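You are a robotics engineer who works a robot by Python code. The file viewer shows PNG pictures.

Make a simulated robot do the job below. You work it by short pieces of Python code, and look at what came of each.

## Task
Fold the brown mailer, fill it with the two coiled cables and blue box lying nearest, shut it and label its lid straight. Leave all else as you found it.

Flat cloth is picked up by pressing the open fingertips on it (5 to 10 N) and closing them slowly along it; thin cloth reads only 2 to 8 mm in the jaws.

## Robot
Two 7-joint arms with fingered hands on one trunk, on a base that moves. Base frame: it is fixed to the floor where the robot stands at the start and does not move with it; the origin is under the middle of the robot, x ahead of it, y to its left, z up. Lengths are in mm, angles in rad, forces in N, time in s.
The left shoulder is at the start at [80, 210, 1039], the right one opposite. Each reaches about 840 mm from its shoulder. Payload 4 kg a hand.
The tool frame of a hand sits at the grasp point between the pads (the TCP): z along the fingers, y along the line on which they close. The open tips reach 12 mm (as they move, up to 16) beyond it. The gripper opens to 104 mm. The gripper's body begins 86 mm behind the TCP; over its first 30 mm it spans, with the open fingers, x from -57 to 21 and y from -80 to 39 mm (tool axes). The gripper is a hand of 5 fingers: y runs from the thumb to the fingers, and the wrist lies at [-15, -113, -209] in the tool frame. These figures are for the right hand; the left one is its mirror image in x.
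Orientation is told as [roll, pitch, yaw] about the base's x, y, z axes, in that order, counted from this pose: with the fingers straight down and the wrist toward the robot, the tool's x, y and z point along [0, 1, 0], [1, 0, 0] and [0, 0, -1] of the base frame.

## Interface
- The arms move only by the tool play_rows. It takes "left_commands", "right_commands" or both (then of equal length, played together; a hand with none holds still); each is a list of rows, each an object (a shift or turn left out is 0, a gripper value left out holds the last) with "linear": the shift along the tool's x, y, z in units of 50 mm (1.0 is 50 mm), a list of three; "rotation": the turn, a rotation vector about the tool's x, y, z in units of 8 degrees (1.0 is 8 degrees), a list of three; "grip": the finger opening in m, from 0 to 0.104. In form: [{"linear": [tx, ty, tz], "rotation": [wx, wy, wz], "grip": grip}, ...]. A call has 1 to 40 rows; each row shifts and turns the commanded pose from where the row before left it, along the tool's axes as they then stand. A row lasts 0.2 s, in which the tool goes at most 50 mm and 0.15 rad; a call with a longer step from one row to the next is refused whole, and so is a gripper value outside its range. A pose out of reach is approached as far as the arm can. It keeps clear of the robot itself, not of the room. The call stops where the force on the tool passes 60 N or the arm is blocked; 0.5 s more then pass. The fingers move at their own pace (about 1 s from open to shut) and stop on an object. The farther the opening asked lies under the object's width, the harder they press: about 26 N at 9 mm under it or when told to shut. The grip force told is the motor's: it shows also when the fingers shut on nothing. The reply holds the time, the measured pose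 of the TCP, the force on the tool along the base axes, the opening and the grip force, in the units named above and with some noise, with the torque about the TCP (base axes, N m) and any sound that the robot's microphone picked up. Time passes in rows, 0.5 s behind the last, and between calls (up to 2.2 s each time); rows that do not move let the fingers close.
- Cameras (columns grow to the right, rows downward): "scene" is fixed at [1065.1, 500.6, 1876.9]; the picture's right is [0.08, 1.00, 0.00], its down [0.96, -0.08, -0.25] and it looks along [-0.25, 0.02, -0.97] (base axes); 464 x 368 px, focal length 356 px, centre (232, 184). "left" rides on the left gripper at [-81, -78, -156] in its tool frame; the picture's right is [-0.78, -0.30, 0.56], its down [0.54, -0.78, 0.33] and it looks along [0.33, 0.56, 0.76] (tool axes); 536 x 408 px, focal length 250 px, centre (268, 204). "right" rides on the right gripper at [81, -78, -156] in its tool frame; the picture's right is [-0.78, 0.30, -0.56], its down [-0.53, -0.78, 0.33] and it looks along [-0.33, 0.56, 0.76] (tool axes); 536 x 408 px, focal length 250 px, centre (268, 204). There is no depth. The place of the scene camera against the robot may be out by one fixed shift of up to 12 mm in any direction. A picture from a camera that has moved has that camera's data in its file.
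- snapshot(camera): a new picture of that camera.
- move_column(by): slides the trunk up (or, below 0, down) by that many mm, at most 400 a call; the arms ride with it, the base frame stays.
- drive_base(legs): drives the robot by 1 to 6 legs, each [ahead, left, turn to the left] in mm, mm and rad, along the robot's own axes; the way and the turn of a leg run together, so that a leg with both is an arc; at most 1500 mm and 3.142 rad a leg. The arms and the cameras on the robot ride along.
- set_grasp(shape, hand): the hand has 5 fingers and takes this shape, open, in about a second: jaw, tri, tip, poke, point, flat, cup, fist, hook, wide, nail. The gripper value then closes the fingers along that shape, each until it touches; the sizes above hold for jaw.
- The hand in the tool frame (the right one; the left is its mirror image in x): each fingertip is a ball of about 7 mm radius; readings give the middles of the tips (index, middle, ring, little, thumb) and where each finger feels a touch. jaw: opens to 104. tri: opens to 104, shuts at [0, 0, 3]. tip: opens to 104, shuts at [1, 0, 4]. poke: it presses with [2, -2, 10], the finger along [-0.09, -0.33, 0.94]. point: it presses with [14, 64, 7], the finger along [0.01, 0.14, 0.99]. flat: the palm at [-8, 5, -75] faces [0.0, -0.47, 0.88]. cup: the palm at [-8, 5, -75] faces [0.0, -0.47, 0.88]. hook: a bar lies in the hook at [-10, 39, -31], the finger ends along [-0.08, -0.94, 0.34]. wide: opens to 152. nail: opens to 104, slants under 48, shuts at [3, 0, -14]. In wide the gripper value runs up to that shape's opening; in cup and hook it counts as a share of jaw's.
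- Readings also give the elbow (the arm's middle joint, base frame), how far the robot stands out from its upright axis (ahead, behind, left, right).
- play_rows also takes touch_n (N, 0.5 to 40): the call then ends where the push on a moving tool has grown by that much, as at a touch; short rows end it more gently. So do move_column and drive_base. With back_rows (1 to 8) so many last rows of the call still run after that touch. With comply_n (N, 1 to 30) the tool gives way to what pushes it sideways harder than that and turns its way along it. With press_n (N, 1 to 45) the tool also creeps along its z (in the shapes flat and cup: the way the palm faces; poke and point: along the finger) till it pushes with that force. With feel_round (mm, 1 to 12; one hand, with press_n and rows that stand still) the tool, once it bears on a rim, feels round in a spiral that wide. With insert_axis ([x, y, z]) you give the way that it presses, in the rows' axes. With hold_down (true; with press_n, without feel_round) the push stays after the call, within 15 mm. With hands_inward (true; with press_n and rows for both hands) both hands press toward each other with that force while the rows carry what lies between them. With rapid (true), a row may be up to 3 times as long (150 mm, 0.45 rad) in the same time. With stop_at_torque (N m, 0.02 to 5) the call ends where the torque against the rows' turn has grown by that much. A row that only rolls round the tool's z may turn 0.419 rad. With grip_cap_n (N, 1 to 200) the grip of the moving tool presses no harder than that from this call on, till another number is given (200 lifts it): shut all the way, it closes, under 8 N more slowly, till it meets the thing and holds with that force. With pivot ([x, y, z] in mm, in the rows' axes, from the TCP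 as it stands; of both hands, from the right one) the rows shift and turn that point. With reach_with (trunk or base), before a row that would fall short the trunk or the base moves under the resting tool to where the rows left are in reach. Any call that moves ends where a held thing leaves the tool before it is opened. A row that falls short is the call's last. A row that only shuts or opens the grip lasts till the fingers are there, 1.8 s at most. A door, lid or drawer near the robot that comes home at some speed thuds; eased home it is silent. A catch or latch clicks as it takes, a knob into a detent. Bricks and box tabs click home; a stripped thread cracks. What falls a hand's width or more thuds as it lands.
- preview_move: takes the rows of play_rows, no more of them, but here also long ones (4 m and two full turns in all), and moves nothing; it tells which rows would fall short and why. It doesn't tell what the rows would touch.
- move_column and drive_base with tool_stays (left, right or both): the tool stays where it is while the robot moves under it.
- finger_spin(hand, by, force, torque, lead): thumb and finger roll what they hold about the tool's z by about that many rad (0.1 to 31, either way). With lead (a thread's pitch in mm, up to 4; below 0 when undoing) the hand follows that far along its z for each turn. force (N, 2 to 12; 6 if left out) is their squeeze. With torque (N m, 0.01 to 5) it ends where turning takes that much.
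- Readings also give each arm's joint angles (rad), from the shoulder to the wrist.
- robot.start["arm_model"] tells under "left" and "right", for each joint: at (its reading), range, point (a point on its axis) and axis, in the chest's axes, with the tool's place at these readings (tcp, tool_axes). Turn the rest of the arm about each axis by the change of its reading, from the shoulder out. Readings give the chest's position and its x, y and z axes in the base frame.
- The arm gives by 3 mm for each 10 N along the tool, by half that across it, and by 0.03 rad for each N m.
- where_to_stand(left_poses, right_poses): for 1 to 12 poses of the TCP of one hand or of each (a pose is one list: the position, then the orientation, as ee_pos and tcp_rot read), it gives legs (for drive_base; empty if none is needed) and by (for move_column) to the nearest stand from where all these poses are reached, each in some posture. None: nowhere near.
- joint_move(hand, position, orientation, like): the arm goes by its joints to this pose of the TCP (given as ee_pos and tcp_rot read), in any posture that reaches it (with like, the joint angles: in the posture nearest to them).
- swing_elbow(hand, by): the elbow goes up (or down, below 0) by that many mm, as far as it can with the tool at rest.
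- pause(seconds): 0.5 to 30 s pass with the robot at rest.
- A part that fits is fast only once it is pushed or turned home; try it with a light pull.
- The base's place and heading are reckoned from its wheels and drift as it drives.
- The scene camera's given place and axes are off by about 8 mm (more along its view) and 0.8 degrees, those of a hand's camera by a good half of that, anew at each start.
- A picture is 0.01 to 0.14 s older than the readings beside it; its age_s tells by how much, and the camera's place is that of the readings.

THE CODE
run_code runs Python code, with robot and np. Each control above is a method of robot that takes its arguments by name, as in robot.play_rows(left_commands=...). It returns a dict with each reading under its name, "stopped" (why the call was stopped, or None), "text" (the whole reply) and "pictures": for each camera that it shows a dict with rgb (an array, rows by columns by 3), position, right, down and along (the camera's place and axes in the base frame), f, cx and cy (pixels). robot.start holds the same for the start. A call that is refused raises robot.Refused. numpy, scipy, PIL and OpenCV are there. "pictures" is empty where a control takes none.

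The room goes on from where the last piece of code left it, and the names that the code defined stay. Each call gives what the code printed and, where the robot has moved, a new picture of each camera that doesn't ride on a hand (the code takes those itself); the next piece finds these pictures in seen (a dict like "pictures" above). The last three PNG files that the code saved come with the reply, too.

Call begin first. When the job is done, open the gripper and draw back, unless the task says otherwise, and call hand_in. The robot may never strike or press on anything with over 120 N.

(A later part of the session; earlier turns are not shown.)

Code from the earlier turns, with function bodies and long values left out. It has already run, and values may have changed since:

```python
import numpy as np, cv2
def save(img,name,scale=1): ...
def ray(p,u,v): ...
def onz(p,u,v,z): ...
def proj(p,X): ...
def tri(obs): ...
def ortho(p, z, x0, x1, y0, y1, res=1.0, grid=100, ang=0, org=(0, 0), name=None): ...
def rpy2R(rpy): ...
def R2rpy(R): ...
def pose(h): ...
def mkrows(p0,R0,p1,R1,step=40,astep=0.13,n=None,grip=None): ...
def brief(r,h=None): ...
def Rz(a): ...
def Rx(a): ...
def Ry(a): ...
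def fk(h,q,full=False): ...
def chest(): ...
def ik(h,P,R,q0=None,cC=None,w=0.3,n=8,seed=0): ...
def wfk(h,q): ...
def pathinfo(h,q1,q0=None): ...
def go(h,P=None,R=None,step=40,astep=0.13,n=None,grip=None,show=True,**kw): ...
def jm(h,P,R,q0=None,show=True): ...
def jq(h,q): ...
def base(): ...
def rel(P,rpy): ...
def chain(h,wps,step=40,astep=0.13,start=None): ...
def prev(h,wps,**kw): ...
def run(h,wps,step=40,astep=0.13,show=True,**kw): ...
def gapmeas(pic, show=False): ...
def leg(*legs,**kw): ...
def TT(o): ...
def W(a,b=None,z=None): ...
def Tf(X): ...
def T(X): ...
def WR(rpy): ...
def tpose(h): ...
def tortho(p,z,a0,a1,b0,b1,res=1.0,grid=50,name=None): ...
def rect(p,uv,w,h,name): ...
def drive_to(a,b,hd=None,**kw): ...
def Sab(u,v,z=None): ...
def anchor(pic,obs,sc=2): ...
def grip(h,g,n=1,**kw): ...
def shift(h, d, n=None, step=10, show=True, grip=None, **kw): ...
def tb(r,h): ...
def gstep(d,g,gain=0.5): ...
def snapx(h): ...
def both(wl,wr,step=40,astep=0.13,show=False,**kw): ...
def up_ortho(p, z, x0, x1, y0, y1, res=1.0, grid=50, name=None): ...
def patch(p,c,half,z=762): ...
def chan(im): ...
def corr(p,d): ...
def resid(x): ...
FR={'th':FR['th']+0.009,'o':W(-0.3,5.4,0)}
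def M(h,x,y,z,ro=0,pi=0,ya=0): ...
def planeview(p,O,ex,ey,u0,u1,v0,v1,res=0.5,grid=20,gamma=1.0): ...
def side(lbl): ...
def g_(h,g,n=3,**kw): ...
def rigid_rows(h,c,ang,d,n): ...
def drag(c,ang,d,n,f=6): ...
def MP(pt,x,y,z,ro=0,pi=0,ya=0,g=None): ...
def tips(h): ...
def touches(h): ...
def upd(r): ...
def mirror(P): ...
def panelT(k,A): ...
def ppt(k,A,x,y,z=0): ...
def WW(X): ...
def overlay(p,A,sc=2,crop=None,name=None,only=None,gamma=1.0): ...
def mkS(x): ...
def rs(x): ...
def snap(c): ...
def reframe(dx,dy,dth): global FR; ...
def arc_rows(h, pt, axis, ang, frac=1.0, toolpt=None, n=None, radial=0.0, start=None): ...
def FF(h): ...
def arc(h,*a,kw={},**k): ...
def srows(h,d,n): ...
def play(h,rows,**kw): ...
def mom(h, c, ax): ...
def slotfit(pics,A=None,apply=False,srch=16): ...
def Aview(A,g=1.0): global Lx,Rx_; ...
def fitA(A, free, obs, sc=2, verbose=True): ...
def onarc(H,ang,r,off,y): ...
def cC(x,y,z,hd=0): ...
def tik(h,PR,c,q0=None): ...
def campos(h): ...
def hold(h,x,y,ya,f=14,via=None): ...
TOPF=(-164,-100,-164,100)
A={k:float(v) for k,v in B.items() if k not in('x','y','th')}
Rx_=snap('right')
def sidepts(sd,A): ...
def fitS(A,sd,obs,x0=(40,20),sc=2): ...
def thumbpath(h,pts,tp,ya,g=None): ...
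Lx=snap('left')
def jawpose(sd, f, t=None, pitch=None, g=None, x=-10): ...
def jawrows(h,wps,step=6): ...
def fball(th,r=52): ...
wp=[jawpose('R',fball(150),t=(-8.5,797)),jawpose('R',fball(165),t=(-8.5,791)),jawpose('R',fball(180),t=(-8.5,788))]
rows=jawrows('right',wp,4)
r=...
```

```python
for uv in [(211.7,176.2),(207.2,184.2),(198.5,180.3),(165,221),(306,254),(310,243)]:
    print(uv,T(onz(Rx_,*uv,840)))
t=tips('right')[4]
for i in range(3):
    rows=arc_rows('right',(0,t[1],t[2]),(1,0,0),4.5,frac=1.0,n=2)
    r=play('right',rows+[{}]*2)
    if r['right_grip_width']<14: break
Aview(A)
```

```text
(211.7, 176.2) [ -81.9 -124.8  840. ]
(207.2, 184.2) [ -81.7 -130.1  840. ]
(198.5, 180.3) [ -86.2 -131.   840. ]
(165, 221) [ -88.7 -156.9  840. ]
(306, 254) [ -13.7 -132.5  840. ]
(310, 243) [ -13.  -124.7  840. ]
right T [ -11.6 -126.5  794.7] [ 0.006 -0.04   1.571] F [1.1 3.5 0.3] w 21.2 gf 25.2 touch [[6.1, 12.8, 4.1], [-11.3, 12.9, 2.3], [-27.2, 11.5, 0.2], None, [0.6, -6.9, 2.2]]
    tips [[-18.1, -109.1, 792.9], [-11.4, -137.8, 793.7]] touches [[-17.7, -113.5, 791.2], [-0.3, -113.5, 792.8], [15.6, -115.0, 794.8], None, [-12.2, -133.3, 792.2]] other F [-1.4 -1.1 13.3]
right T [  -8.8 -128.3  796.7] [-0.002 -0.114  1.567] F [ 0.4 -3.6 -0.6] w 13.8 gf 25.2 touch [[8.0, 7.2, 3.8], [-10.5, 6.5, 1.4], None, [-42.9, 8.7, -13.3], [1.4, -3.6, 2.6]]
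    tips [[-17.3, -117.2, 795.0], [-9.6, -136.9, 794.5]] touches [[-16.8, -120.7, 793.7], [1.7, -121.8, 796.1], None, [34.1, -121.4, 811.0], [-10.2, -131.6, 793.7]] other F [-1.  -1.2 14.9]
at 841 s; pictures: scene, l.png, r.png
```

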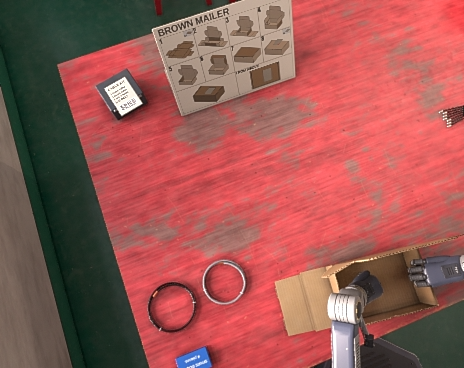

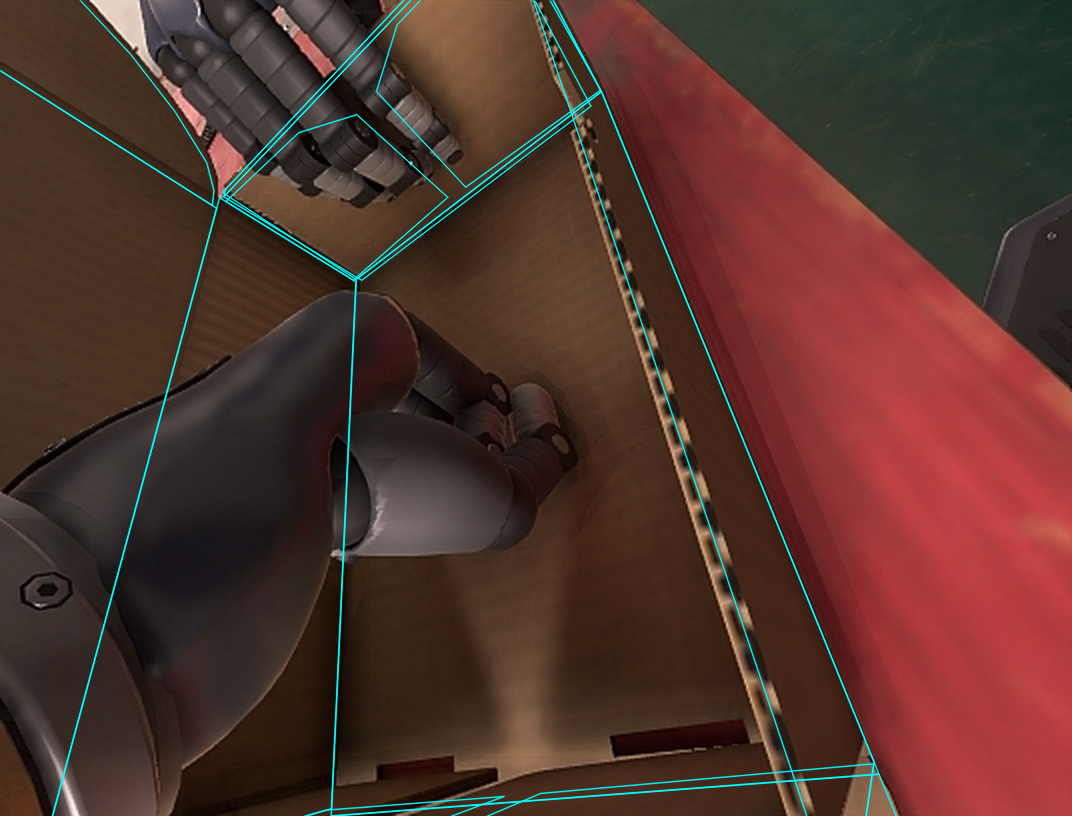

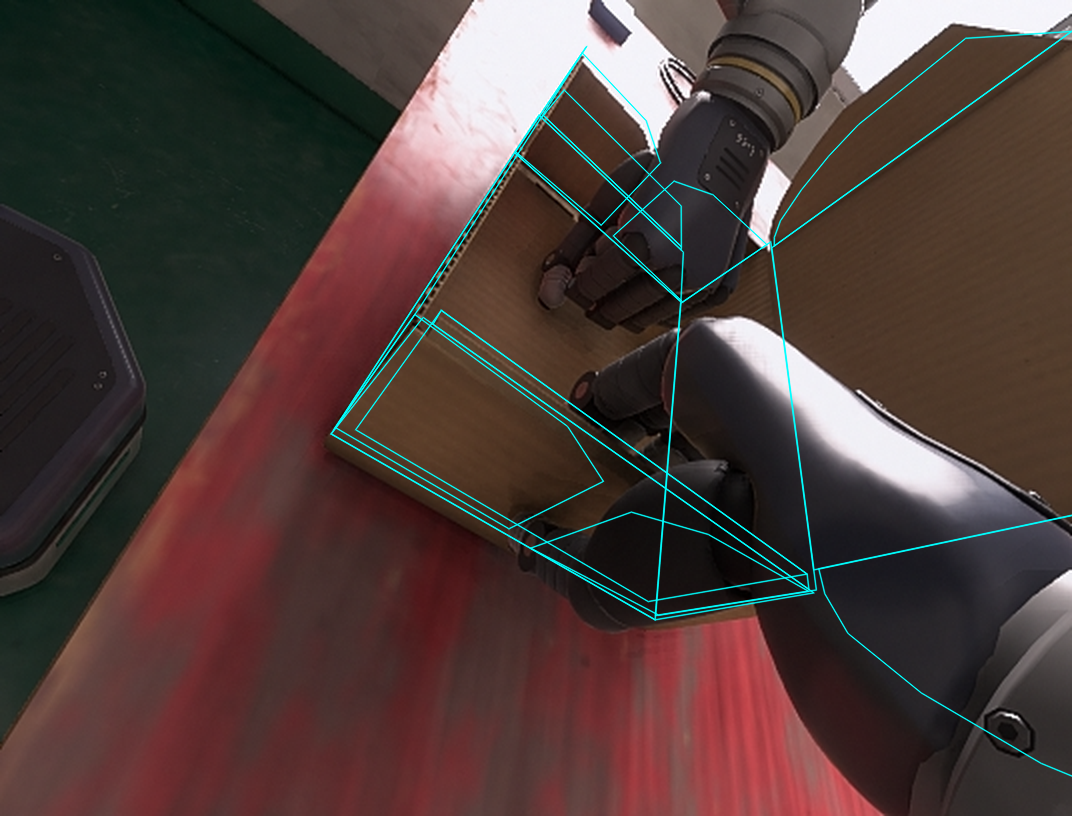

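```python
print([l for l in r['text'].split('\n') if not l.startswith(('left','right'))])
t=tips('right')[4]
for i in range(3):
    rows=arc_rows('right',(0,t[1],t[2]),(1,0,0),-4,frac=1.0,n=2)
    r=play('right',rows+[{}]*2); print([l for l in r['text'].split('\n') if not l.startswith(('left','right','chest','stands','robot','trunk','clock'))])
Lx=snap('left'); overlay(Lx,None,6,(160,310,50,160),'l.png',gamma=0.65);
```

```text
['clock: 840.9', 'trunk travel left (down, up): [-511.0, 329.0]', 'robot x, y, heading: [1488.7, 1244.9, -2.678]', 'stands out: [570.0, 270.0, 315.0, 430.0]', 'chest position: [1484.2, 1240.7, 1135.9]', 'chest axes: [[-0.8946, -0.4469, -0.0018], [0.4469, -0.8946, 0.001], [-0.002, 0.0001, 1.0]]']
right T [ -12.1 -128.8  796.2] [ 1.000e-03 -5.000e-02  1.569e+00] F [-2.  -2.2 -0.2] w 10.2 gf 24.9 touch [[1.0, 6.1, 2.8], [-10.0, 5.8, 2.0], None, [-43.6, 6.2, -12.9], [-0.7, -4.1, 2.3]]
    tips [[-13.4, -119.8, 794.7], [-11.0, -137.1, 793.9]] touches [[-13.1, -122.6, 793.7], [-2.1, -123.0, 794.5], None, [31.5, -123.4, 809.4], [-11.4, -132.8, 793.7]] other F [ 0.2 -1.5 14.5]
[]
right T [ -12.1 -128.6  796.3] [0.002 0.018 1.573] F [-2.9 -1.2 -0.5] w 9.1 gf 25.1 touch [[3.6, 5.4, 2.7], [-10.9, 5.0, 1.5], None, [-42.7, 4.8, -12.0], [0.6, -3.9, 2.1]]
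    tips [[-16.7, -119.6, 793.2], [-12.4, -138.5, 794.5]] touches [[-15.7, -123.3, 793.5], [-1.2, -123.6, 794.7], None, [30.6, -123.5, 808.1], [-12.7, -132.6, 794.3]] other F [ 1.  -2.1 13.7]
[]
right T [ -11.3 -127.   795.7] [-0.004  0.093  1.57 ] F [ 0.7 -1.4  3.3] w 8.6 gf 25.3 touch [[6.5, 5.3, 3.1], [-11.1, 5.9, 2.6], None, [-41.5, 4.0, -11.4], [-0.4, -3.3, 2.2]]
   !! heard: click, click
    tips [[-16.4, -118.2, 792.1], [-11.6, -136.9, 794.6]] touches [[-17.8, -122.0, 792.1], [-0.2, -121.4, 792.6], None, [30.1, -122.0, 806.8], [-10.9, -130.5, 793.8]] other F [ 0.7 -2.7 14.1]
['heard: click, click']
at 844 s; pictures: scene, l.png
```

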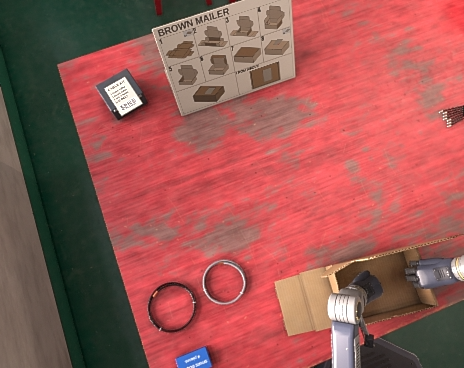

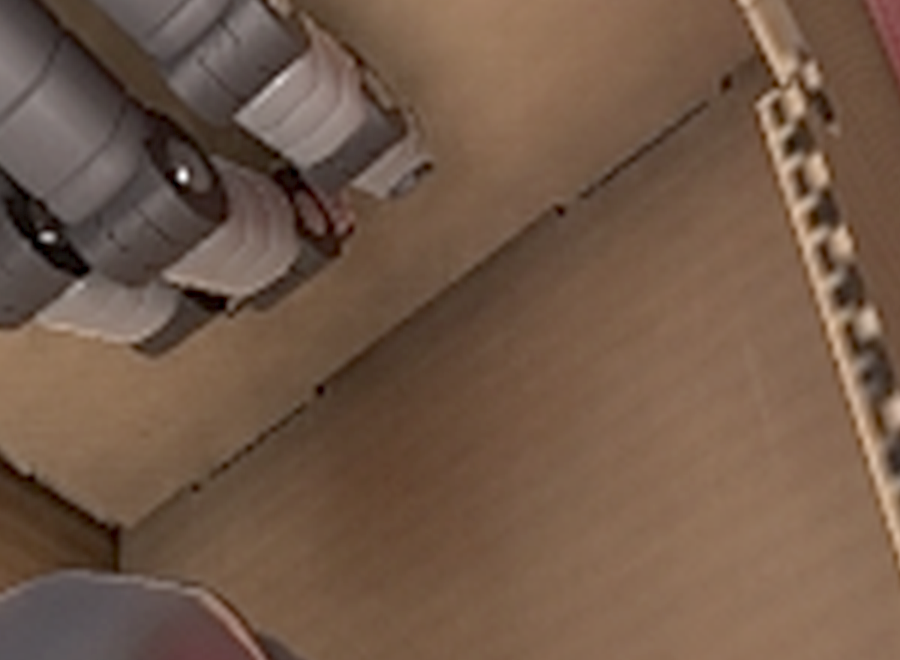

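```python
play('right',[{'grip':0.04}]*3)
run('right',[M('right',-10,-127,800,0,0,1.571),M('right',-10,-127,875,0,0,1.571),M('right',-40,-150,900,0,0,1.0)],step=15,show=False)
shift('left',[0,0,20],step=8,show=False)
run('left',[M('left',-15,40,880,0,0,-1.4),M('left',-50,150,910,0,0,-0.9)],step=25,show=False)
upd(robot.set_grasp(shape='nail',hand='left')); g_('left',0.046)
Aview(A)
```

```text
right T [ -10.5 -127.9  795. ] [-0.003  0.095  1.569] F [-0.2  0.3 -0.1] w 41.2 gf 0.0 touch None
   !! heard: click, click
    tips [[-15.5, -101.3, 790.3], [-10.7, -156.0, 794.9]] touches None other F [ 0.7 -2.4 13.7]
at 855 s; pictures: scene, l.png, r.png
```

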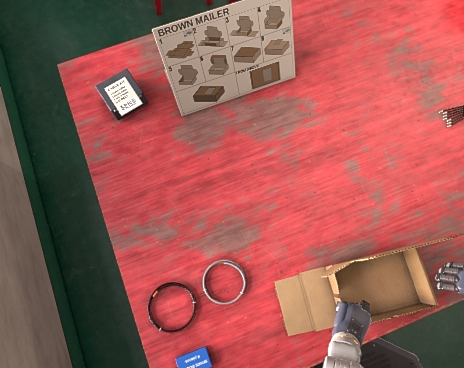

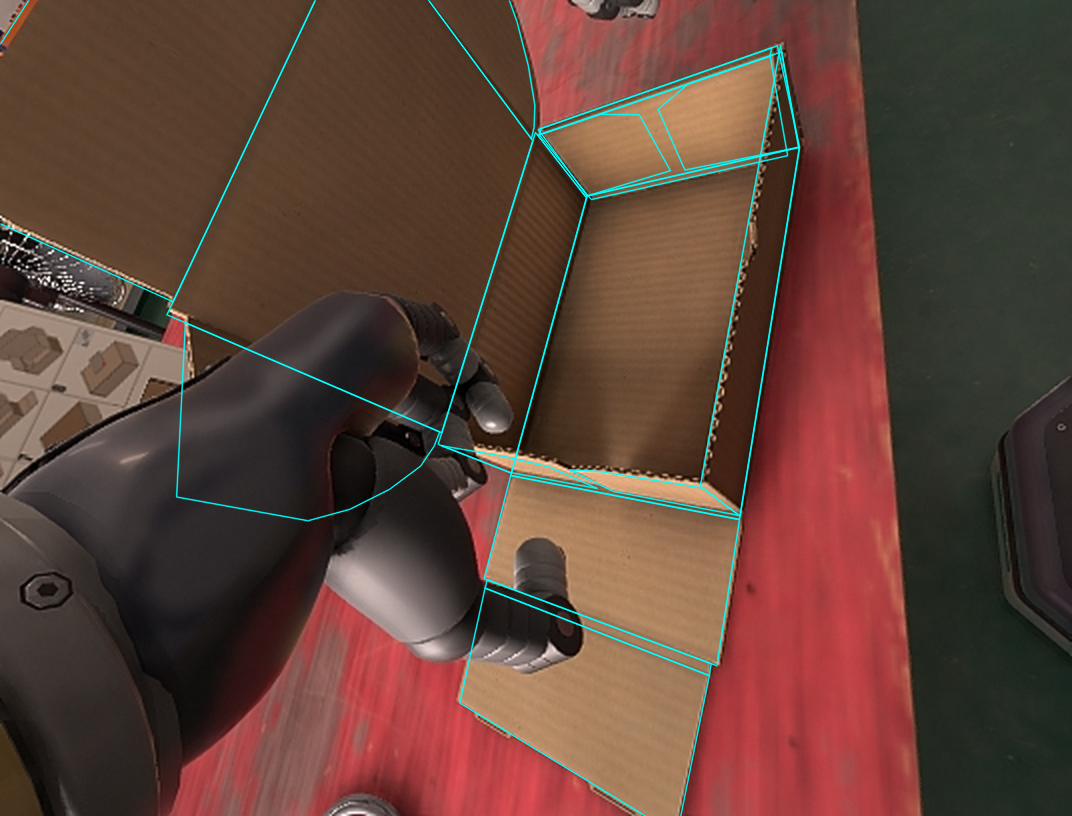

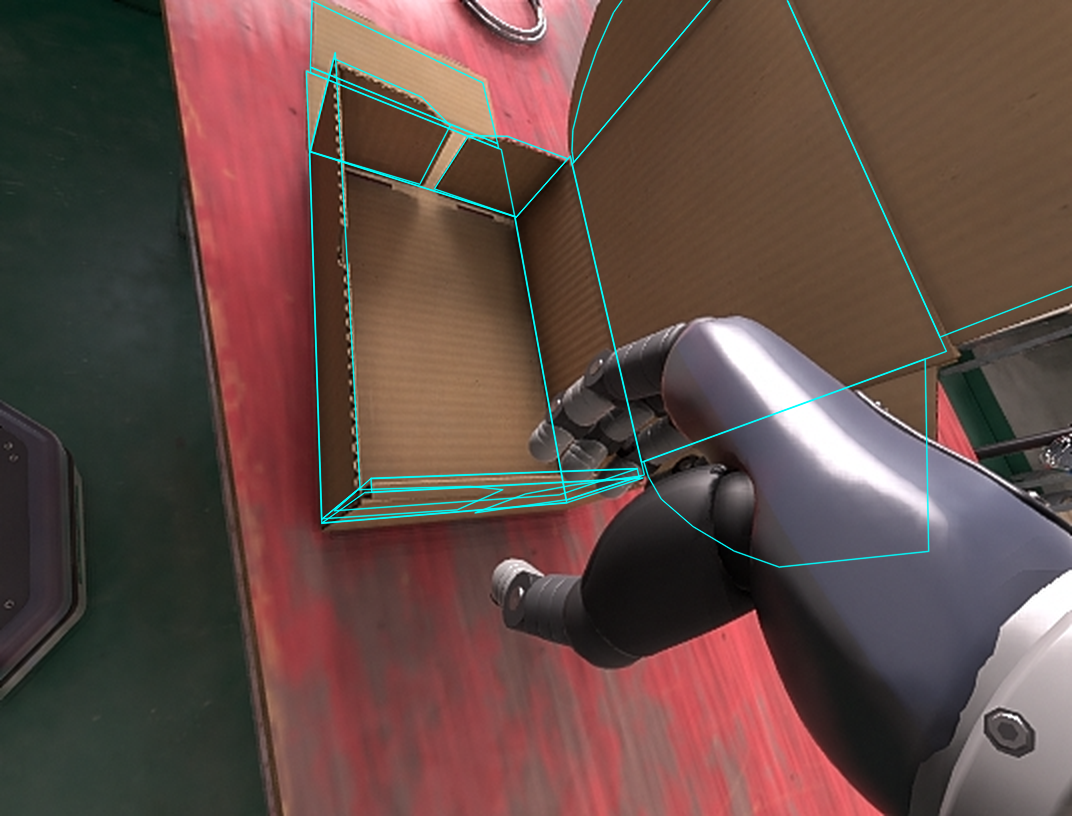

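```python
reframe(-0.5,-1.5,0)
upd(robot.set_grasp(shape='tri',hand='left')); g_('left',0.03)
FT_=[0,22,4]
wp=[MP(FT_,0,172,905,0,-0.6,-0.1)]
if prev('left',wp): run('left',wp,step=20)
Aview(A)
```

```text
8 every row is in reach
left pos [1102.8, 868.0, 896.0] rot [0.001, -0.605, -2.891] F [0.6, -0.7, 0.1] w 29.4 gf 0.0
   q [0.4, -0.024, -0.344, 2.115, 0.328, -0.881, -0.307] elbow [-475.3  166.7  835.7]
at 860 s; pictures: scene, l.png, r.png
```

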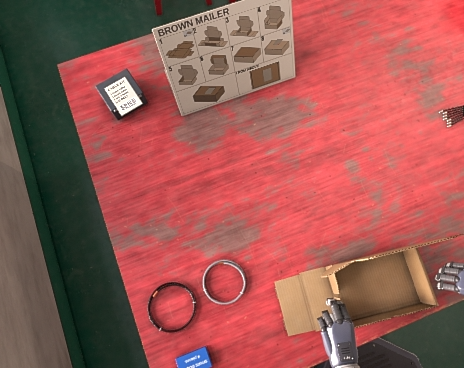

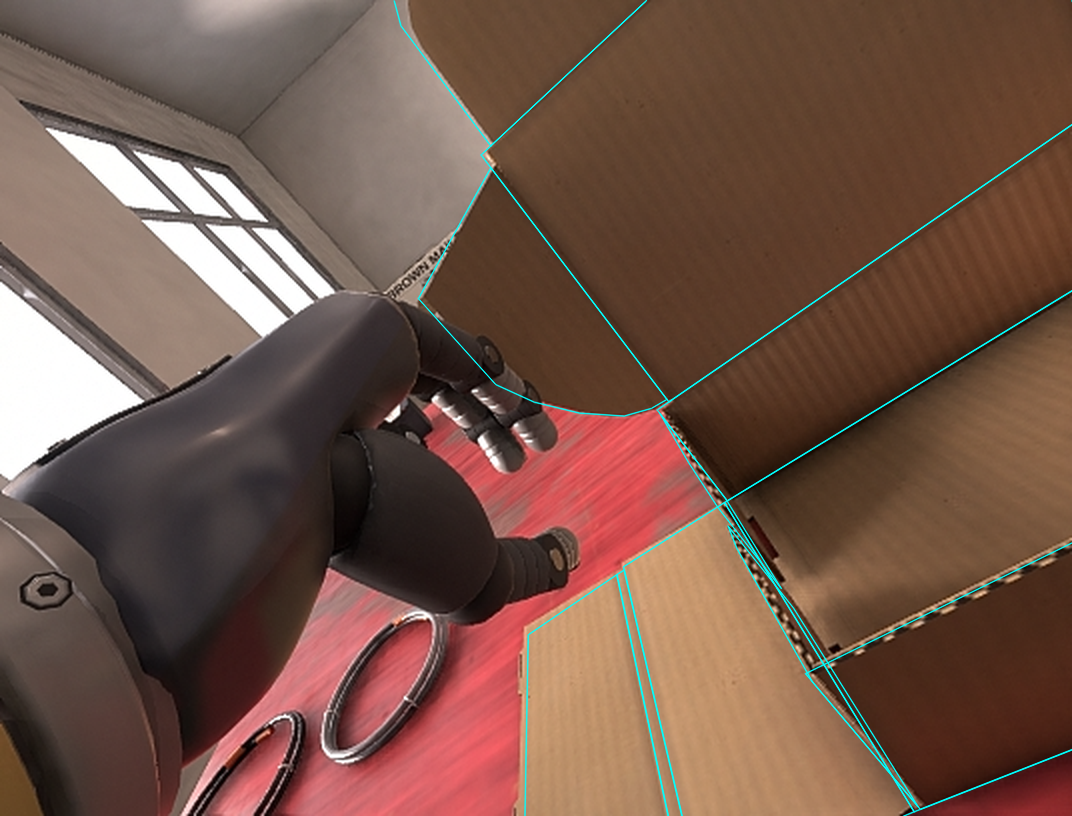

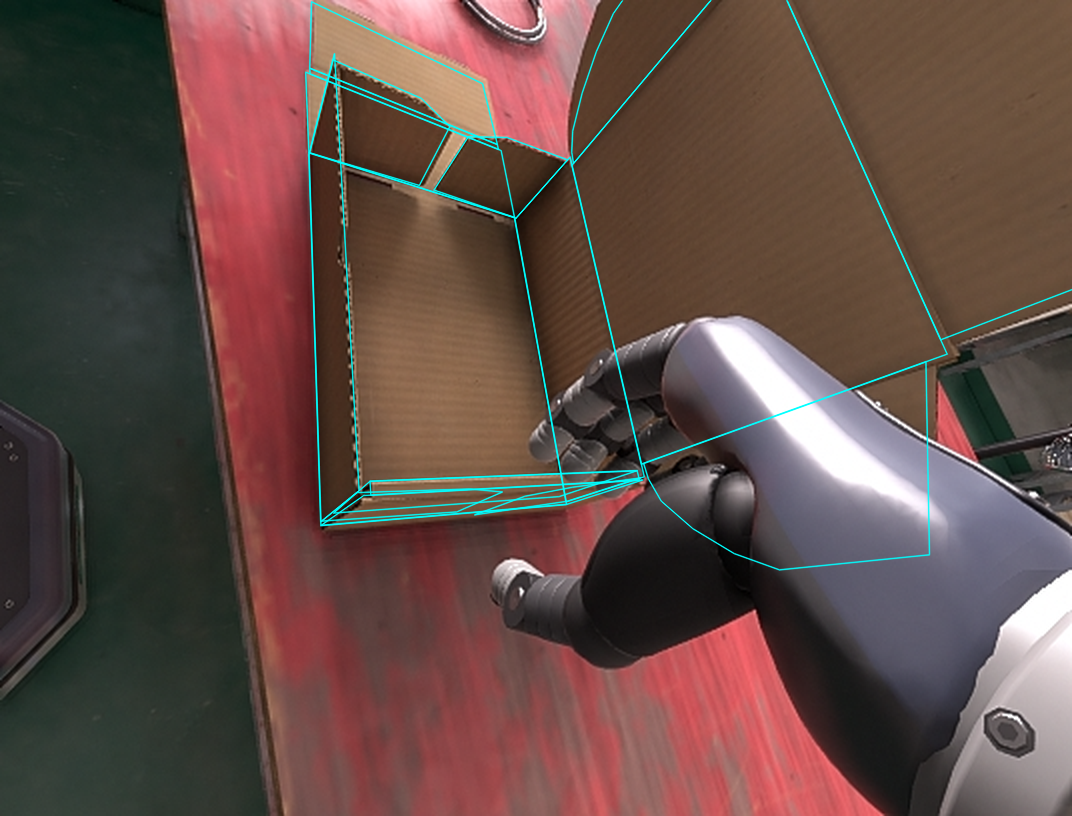

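```python
for x in (45,60,72,80,87):
    run('left',[MP(FT_,x,170,915,0,-0.6,-0.1)],step=8,show=False); print(x,np.round(tips('left')[:2],1).tolist(),touches('left'),FF('left'))
Lx=snap('left'); overlay(Lx,A,2,None,'l0.png')
run('left',[MP(FT_,20,170,915,0,-0.6,-0.1)],step=10,show=False)
run('right',[M('right',-60,-90,900,0,-0.35,1.35)],step=20,show=False)
Aview(A)
```

```text
45 [[44.4, 160.8, 912.7], [46.6, 179.2, 913.1]] None [0.6 0.2 0. ]
60 [[57.5, 160.2, 914.7], [59.8, 178.6, 914.9]] None [0.2 0.2 0.2]
72 [[70.4, 161.3, 913.8], [72.4, 179.7, 914.2]] None [-0.6  0.6 -0.4]
80 [[79.5, 162.9, 912.2], [81.7, 181.3, 912.5]] None [ 0.1  0.4 -0.2]
87 [[86.0, 158.7, 916.6], [88.2, 177.1, 917.0]] None [ 0.4 -0.1  0.1]
at 869 s; pictures: scene, l0.png, l.png, r.png
```

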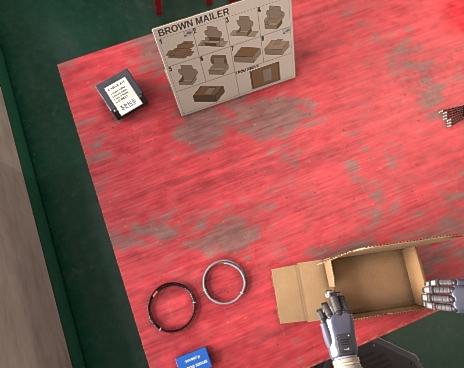

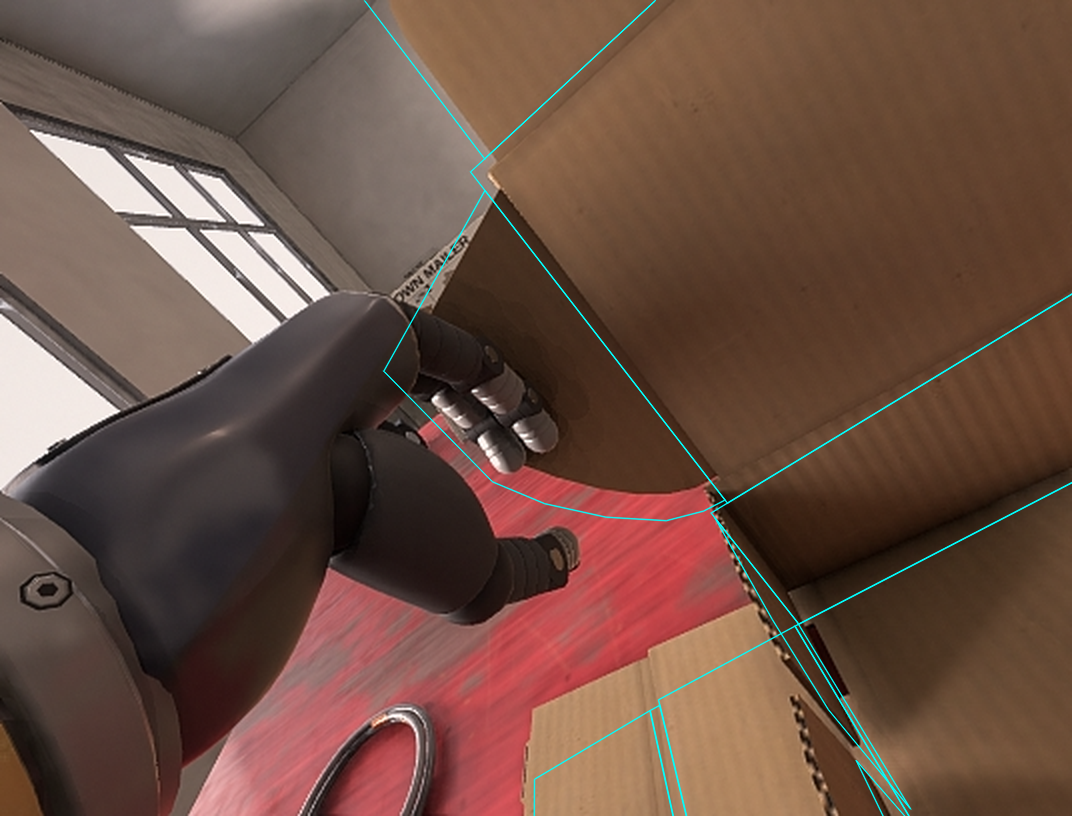

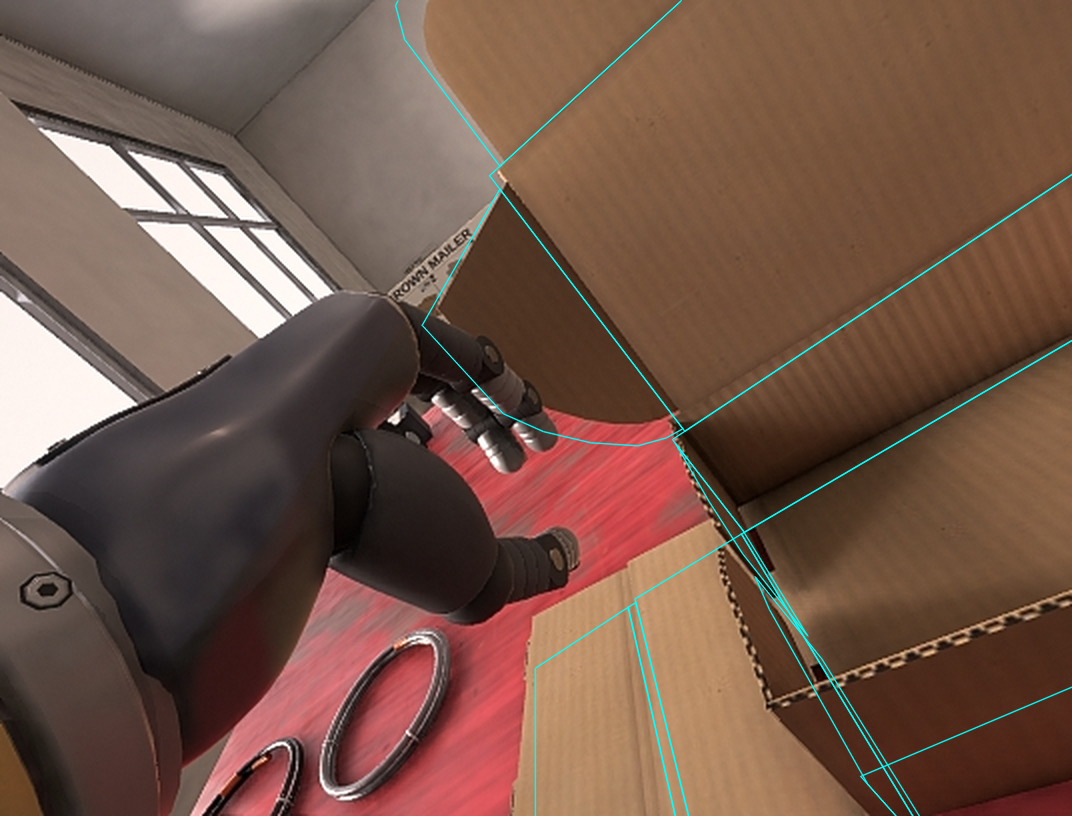

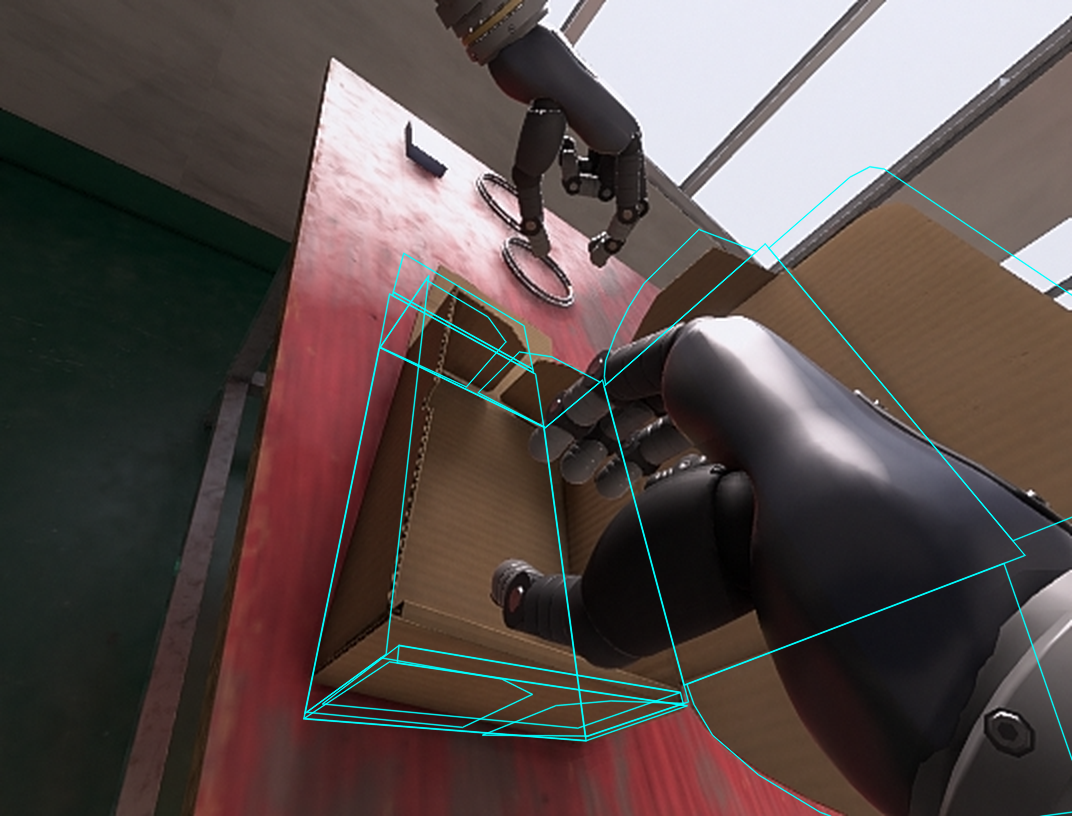

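```python
obs=[(Rx_,'base',(-86,-130),(313,678)),(Rx_,'front',(-164,126),(455,290)),(Rx_,'innL',(-78.5,289),(441,266)),(Rx_,'innL',(78.5,289),(548,340)),(Lx,'base',(85,126),(742,507)),(Lx,'back',(163,126),(672,420)),(Lx,'front',(-164,126),(772,708)),(Lx,'innL',(78.5,289),(531,617)),(Lx,'sideL',(85,206),(628,563)),(Lx,'lid',(326,118),(499,175)),(Lx,'dustL',(296,188),(439,313)),(Rx_,'dustL',(296,188),(716,247)),(Rx_,'front',TOPF,(405,520))]
A['sideL']=0
B=fitA(dict(A,x=15,y=10,th=-0.1,dustL=20),['x','y','th','front','back','lid','dustL'],obs)
reframe(B['x'],B['y'],B['th']); A={k:float(v) for k,v in B.items() if k not in('x','y','th')}
overlay(Lx,A,2,None,'l.png');overlay(Rx_,A,2,None,'r.png');
S=snap('scene')
for n,uv,z in [('silver',(224,282),768),('black',(173,306),768),('blue',(195,362),781),('edge',(330,354),760),('edge',(440,312),760)]: print(n,T(onz(S,*uv,z)))
print(T(base()[0]),(base()[1]-FR['th'])%(2*np.pi))
```

```text
{'x': 12.0, 'y': 5.3, 'th': -0.095, 'front': 87.1, 'back': 91.2, 'lid': -1.1, 'dustL': 4.4} res [-2.5  5.   0.7 -4.  -0.5 -0.2  1.7  0.3 -3.6 -0.2 -1.8  0.6 -1.9  0.5
  2.3 -0.   0.8 -0.8 -0.4 -1.2 -1.8 -0.9  0.5 -0.1 -0.7]
silver [ 71.  432.6 768. ]
black [ 26.6 592.4 768. ]
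blue [-131.8  546.   781. ]
edge [-175.6  159.7  760. ]
edge [-114. -189.  760.]
[-516. -101.    0.] 0.20569358535010007
at 869 s; pictures: l.png, r.png
```

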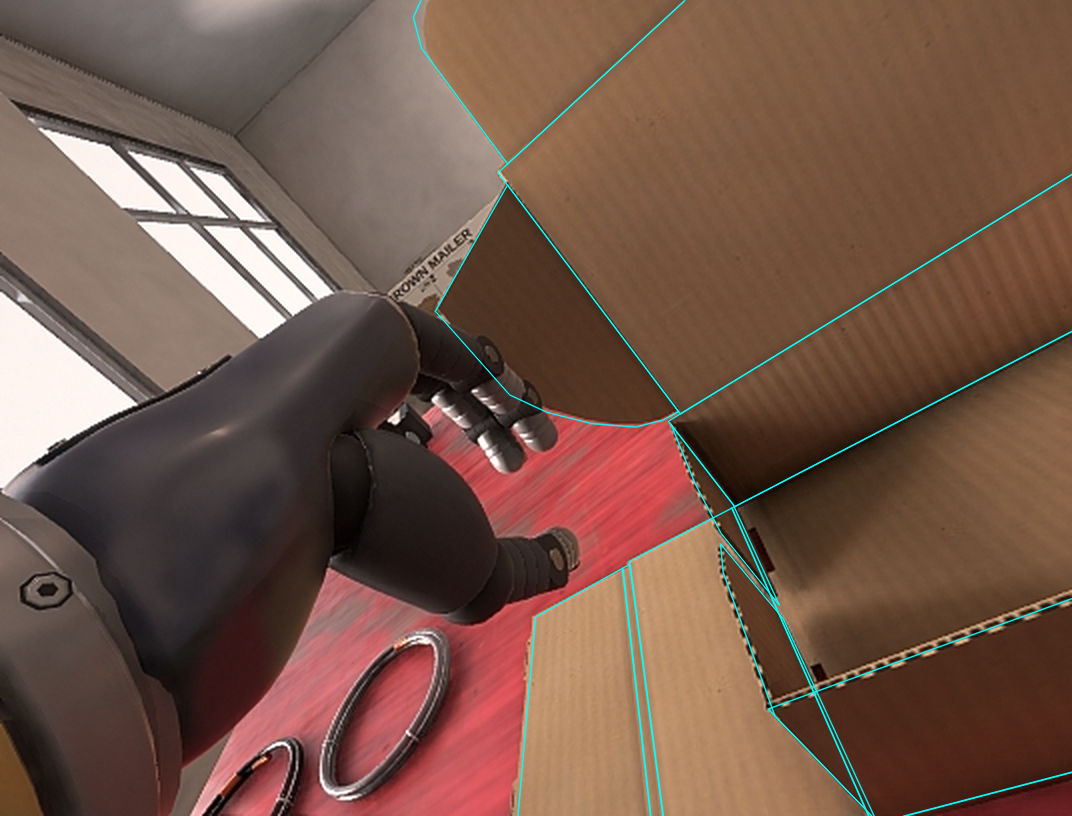

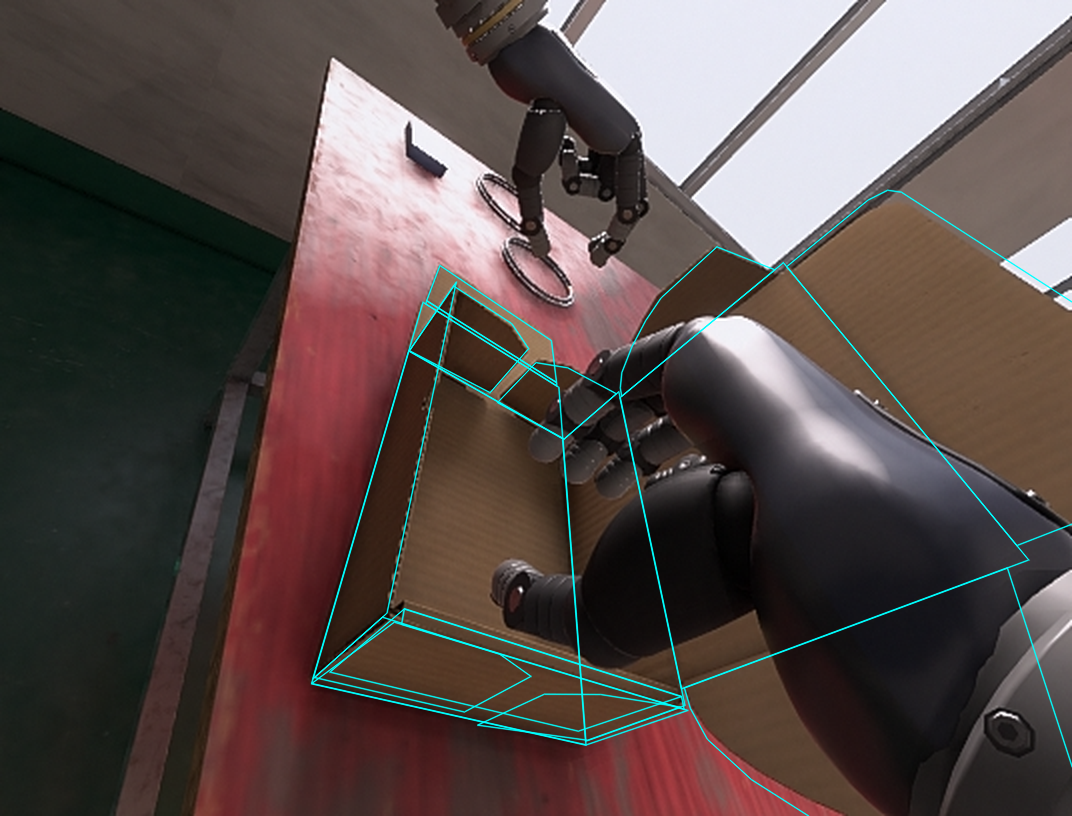

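```python
run('left',[MP(FT_,-30,175,915,0,-0.6,0.0)],step=15,show=False)
wp=[M('right',-20,-126,880,0,0,1.571),M('right',-20,-126,812,0,0,1.571)]
run('right',wp[:1],step=20,show=False); run('right',wp[1:],step=12,touch_n=3)
r=play('right',[{'grip':0.0}]*4,grip_cap_n=20)
rows=rigid_rows('right',(0,0,800),0.2,(0,0,0),10)
r=play('right',rows+[{}]*2)
reframe(0,0,0.2); Aview(A); print(T(base()[0]),(base()[1]-FR['th'])%(2*np.pi))
```

```text
right pos [1002.1, 1141.4, 809.9] rot [-0.003, 0.003, -1.313] F [-0.2, -0.4, -0.2] w 41.2 gf 0.1
   q [0.764, 0.775, -1.073, 1.527, 1.215, -1.482, -0.902] elbow [-230.3 -409.1  915.6]
right T [ -18.9 -125.   809.9] [-0.005  0.003  1.571] F [ 0.8 -0.3 -0.1] w 4.2 gf 19.5 touch [[8.0, 3.0, 4.1], [-11.4, 2.9, 2.7], [-27.0, 2.3, -1.3], [-42.3, 2.1, -11.6], [1.1, -5.8, 3.5]]
    tips [[-26.6, -116.9, 806.1], [-20.0, -135.6, 806.5]] touches [[-26.9, -122.0, 805.8], [-7.5, -122.1, 807.2], [8.1, -122.7, 811.3], [23.3, -122.9, 821.7], [-20.0, -130.8, 806.4]] other F [-0.5  0.1 -0.2]
right T [   6.8 -125.1  811.5] [-8.000e-03 -1.000e-03  1.775e+00] F [ 0.8  0.2 -0.9] w 3.9 gf 19.9 touch [[5.3, 2.9, 4.2], [-11.2, 2.4, 2.2], [-26.5, 1.7, 0.0], [-42.3, 0.9, -13.7], [0.2, -6.0, 2.4]]
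    tips [[0.1, -119.6, 807.1], [9.1, -135.7, 808.2]] touches [[1.1, -123.3, 807.3], [17.3, -120.5, 809.4], [32.4, -118.1, 811.7], [47.9, -115.7, 825.5], [7.9, -131.0, 809.1]] other F [-0.3 -1.   0.5]
[-525.8    3.5    0. ] 0.0056935853500998945
at 880 s; pictures: scene, l.png, r.png
```

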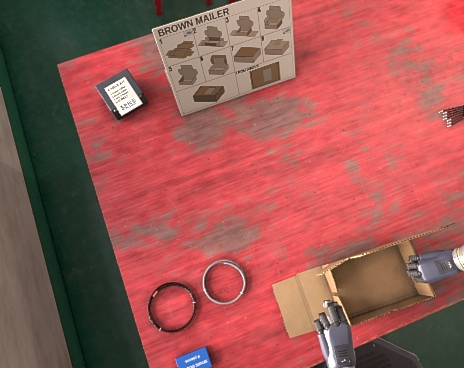

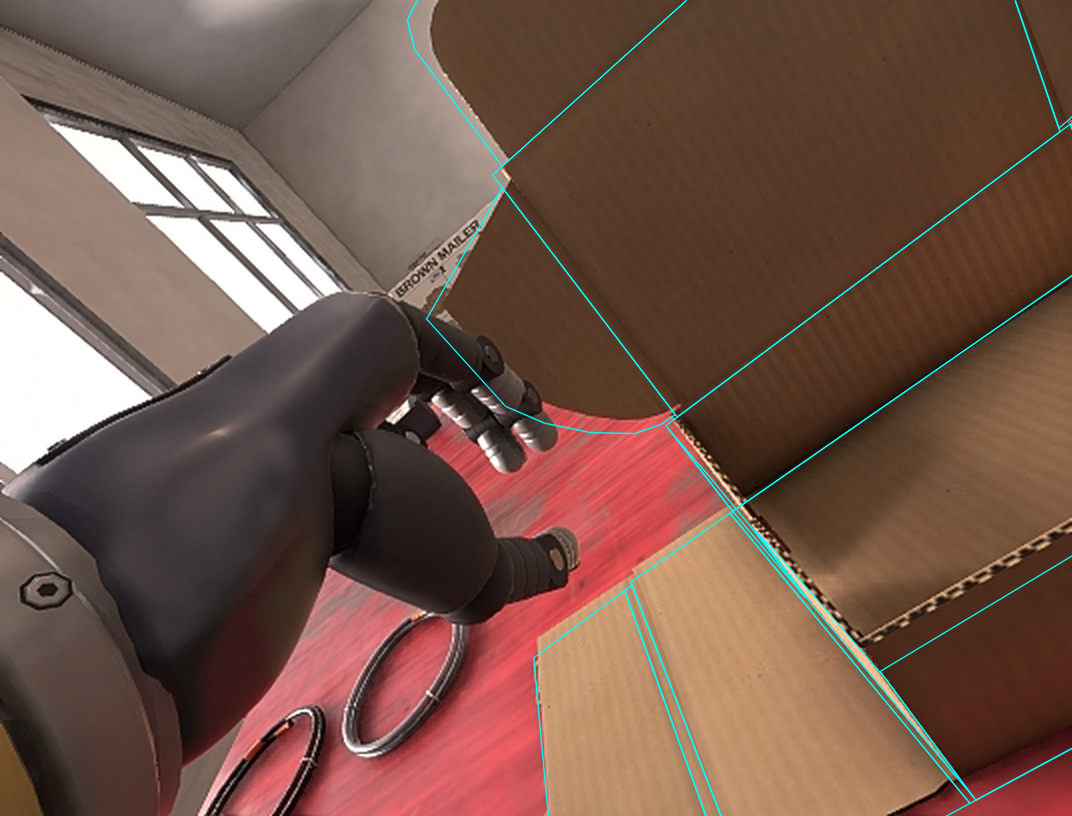

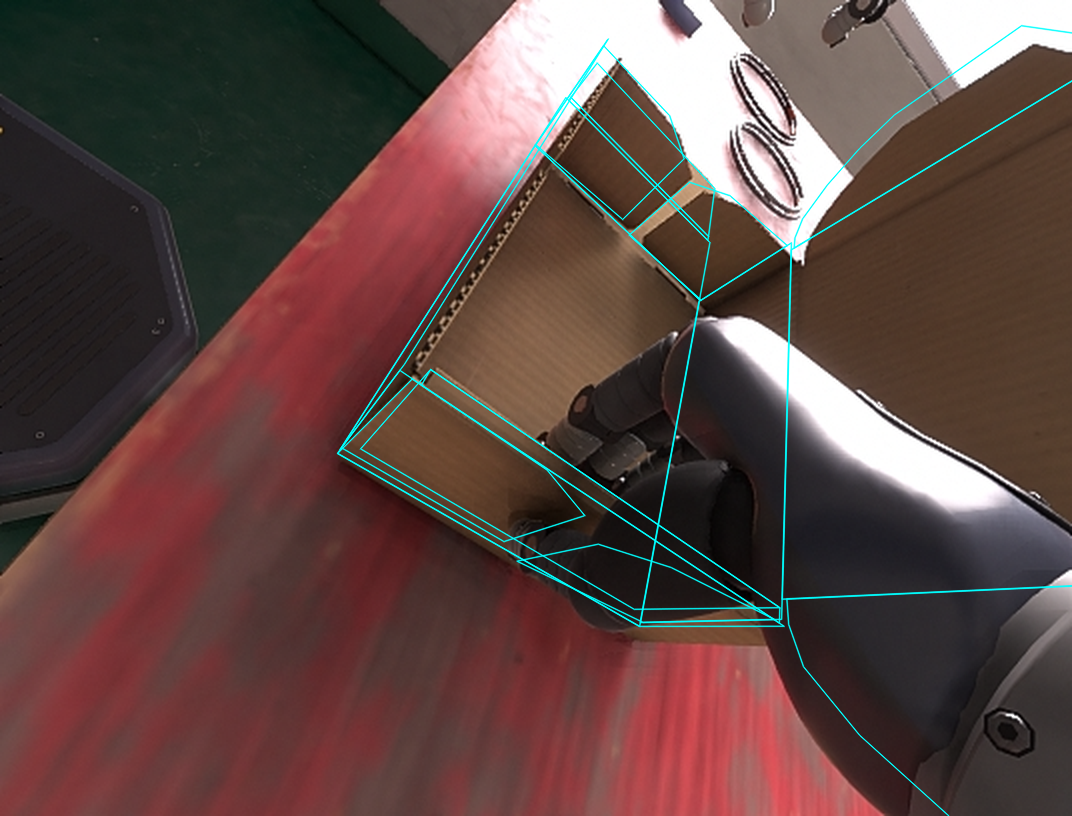

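```python
obs=[(Rx_,'base',(-86,-130),(342,453)),(Rx_,'front',(-164,126),(621,60)),(Rx_,'base',(85,126),(704,312)),(Rx_,'back',(163,126),(800,262)),(Rx_,'dustL',(296,188),(1033,45)),(Rx_,'front',TOPF,(520,205)),(Rx_,'base',(86,-130),(640,643)),
(Lx,'base',(85,126),(745,497)),(Lx,'back',(163,126),(680,410)),(Lx,'front',(-164,126),(864,641)),(Lx,'innL',(78.5,289),(538,637)),(Lx,'sideL',(85,206),(633,567)),(Lx,'lid',(326,118),(505,172)),(Lx,'dustL',(296,188),(446,306))]
B=fitA(dict(A,x=0,y=0,th=0),['x','y','th','front','back','lid','dustL'],obs)
reframe(B['x'],B['y'],B['th']); A={k:float(v) for k,v in B.items() if k not in('x','y','th')}
print(tpose('right'))
run('left',[MP(FT_,50,168,915,0,-0.6,0)],step=20,show=False)
run('left',[MP(FT_,92,168,915,0,-0.6,0)],step=6,show=False); print(np.round(tips('left')[:2],1).tolist(),touches('left'),FF('left'))
Rx_=snap('right'); overlay(Rx_,A,2,None,'r0.png')
run('left',[MP(FT_,20,170,915,0,-0.6,0)],step=12,show=False)
Aview(A)
```

```text
{'x': 5.0, 'y': -4.4, 'th': -0.031, 'front': 87.5, 'back': 90.5, 'lid': -4.2, 'dustL': 13.6} res [-4.7  4.  -0.7 -3.2  0.8  1.1  0.  -1.7  1.2 -0.4  0.6 -0.6  1.7 -4.6
  0.4 -4.8  1.1 -1.7 -0.8  1.  -0.4  1.  -0.9 -0.3 -1.2 -2.9 -0.9]
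(array([ -19.36460959, -120.22943178,  811.5       ]), array([-8.00000000e-03, -1.00000000e-03,  1.60615977e+00]))
[[91.3, 160.6, 914.2], [91.7, 179.0, 914.7]] [None, [105.5, 178.5, 930.6], None, None, None] [-1.5 -0.5  0.2]
at 885 s; pictures: scene, r0.png, l.png, r.png
```

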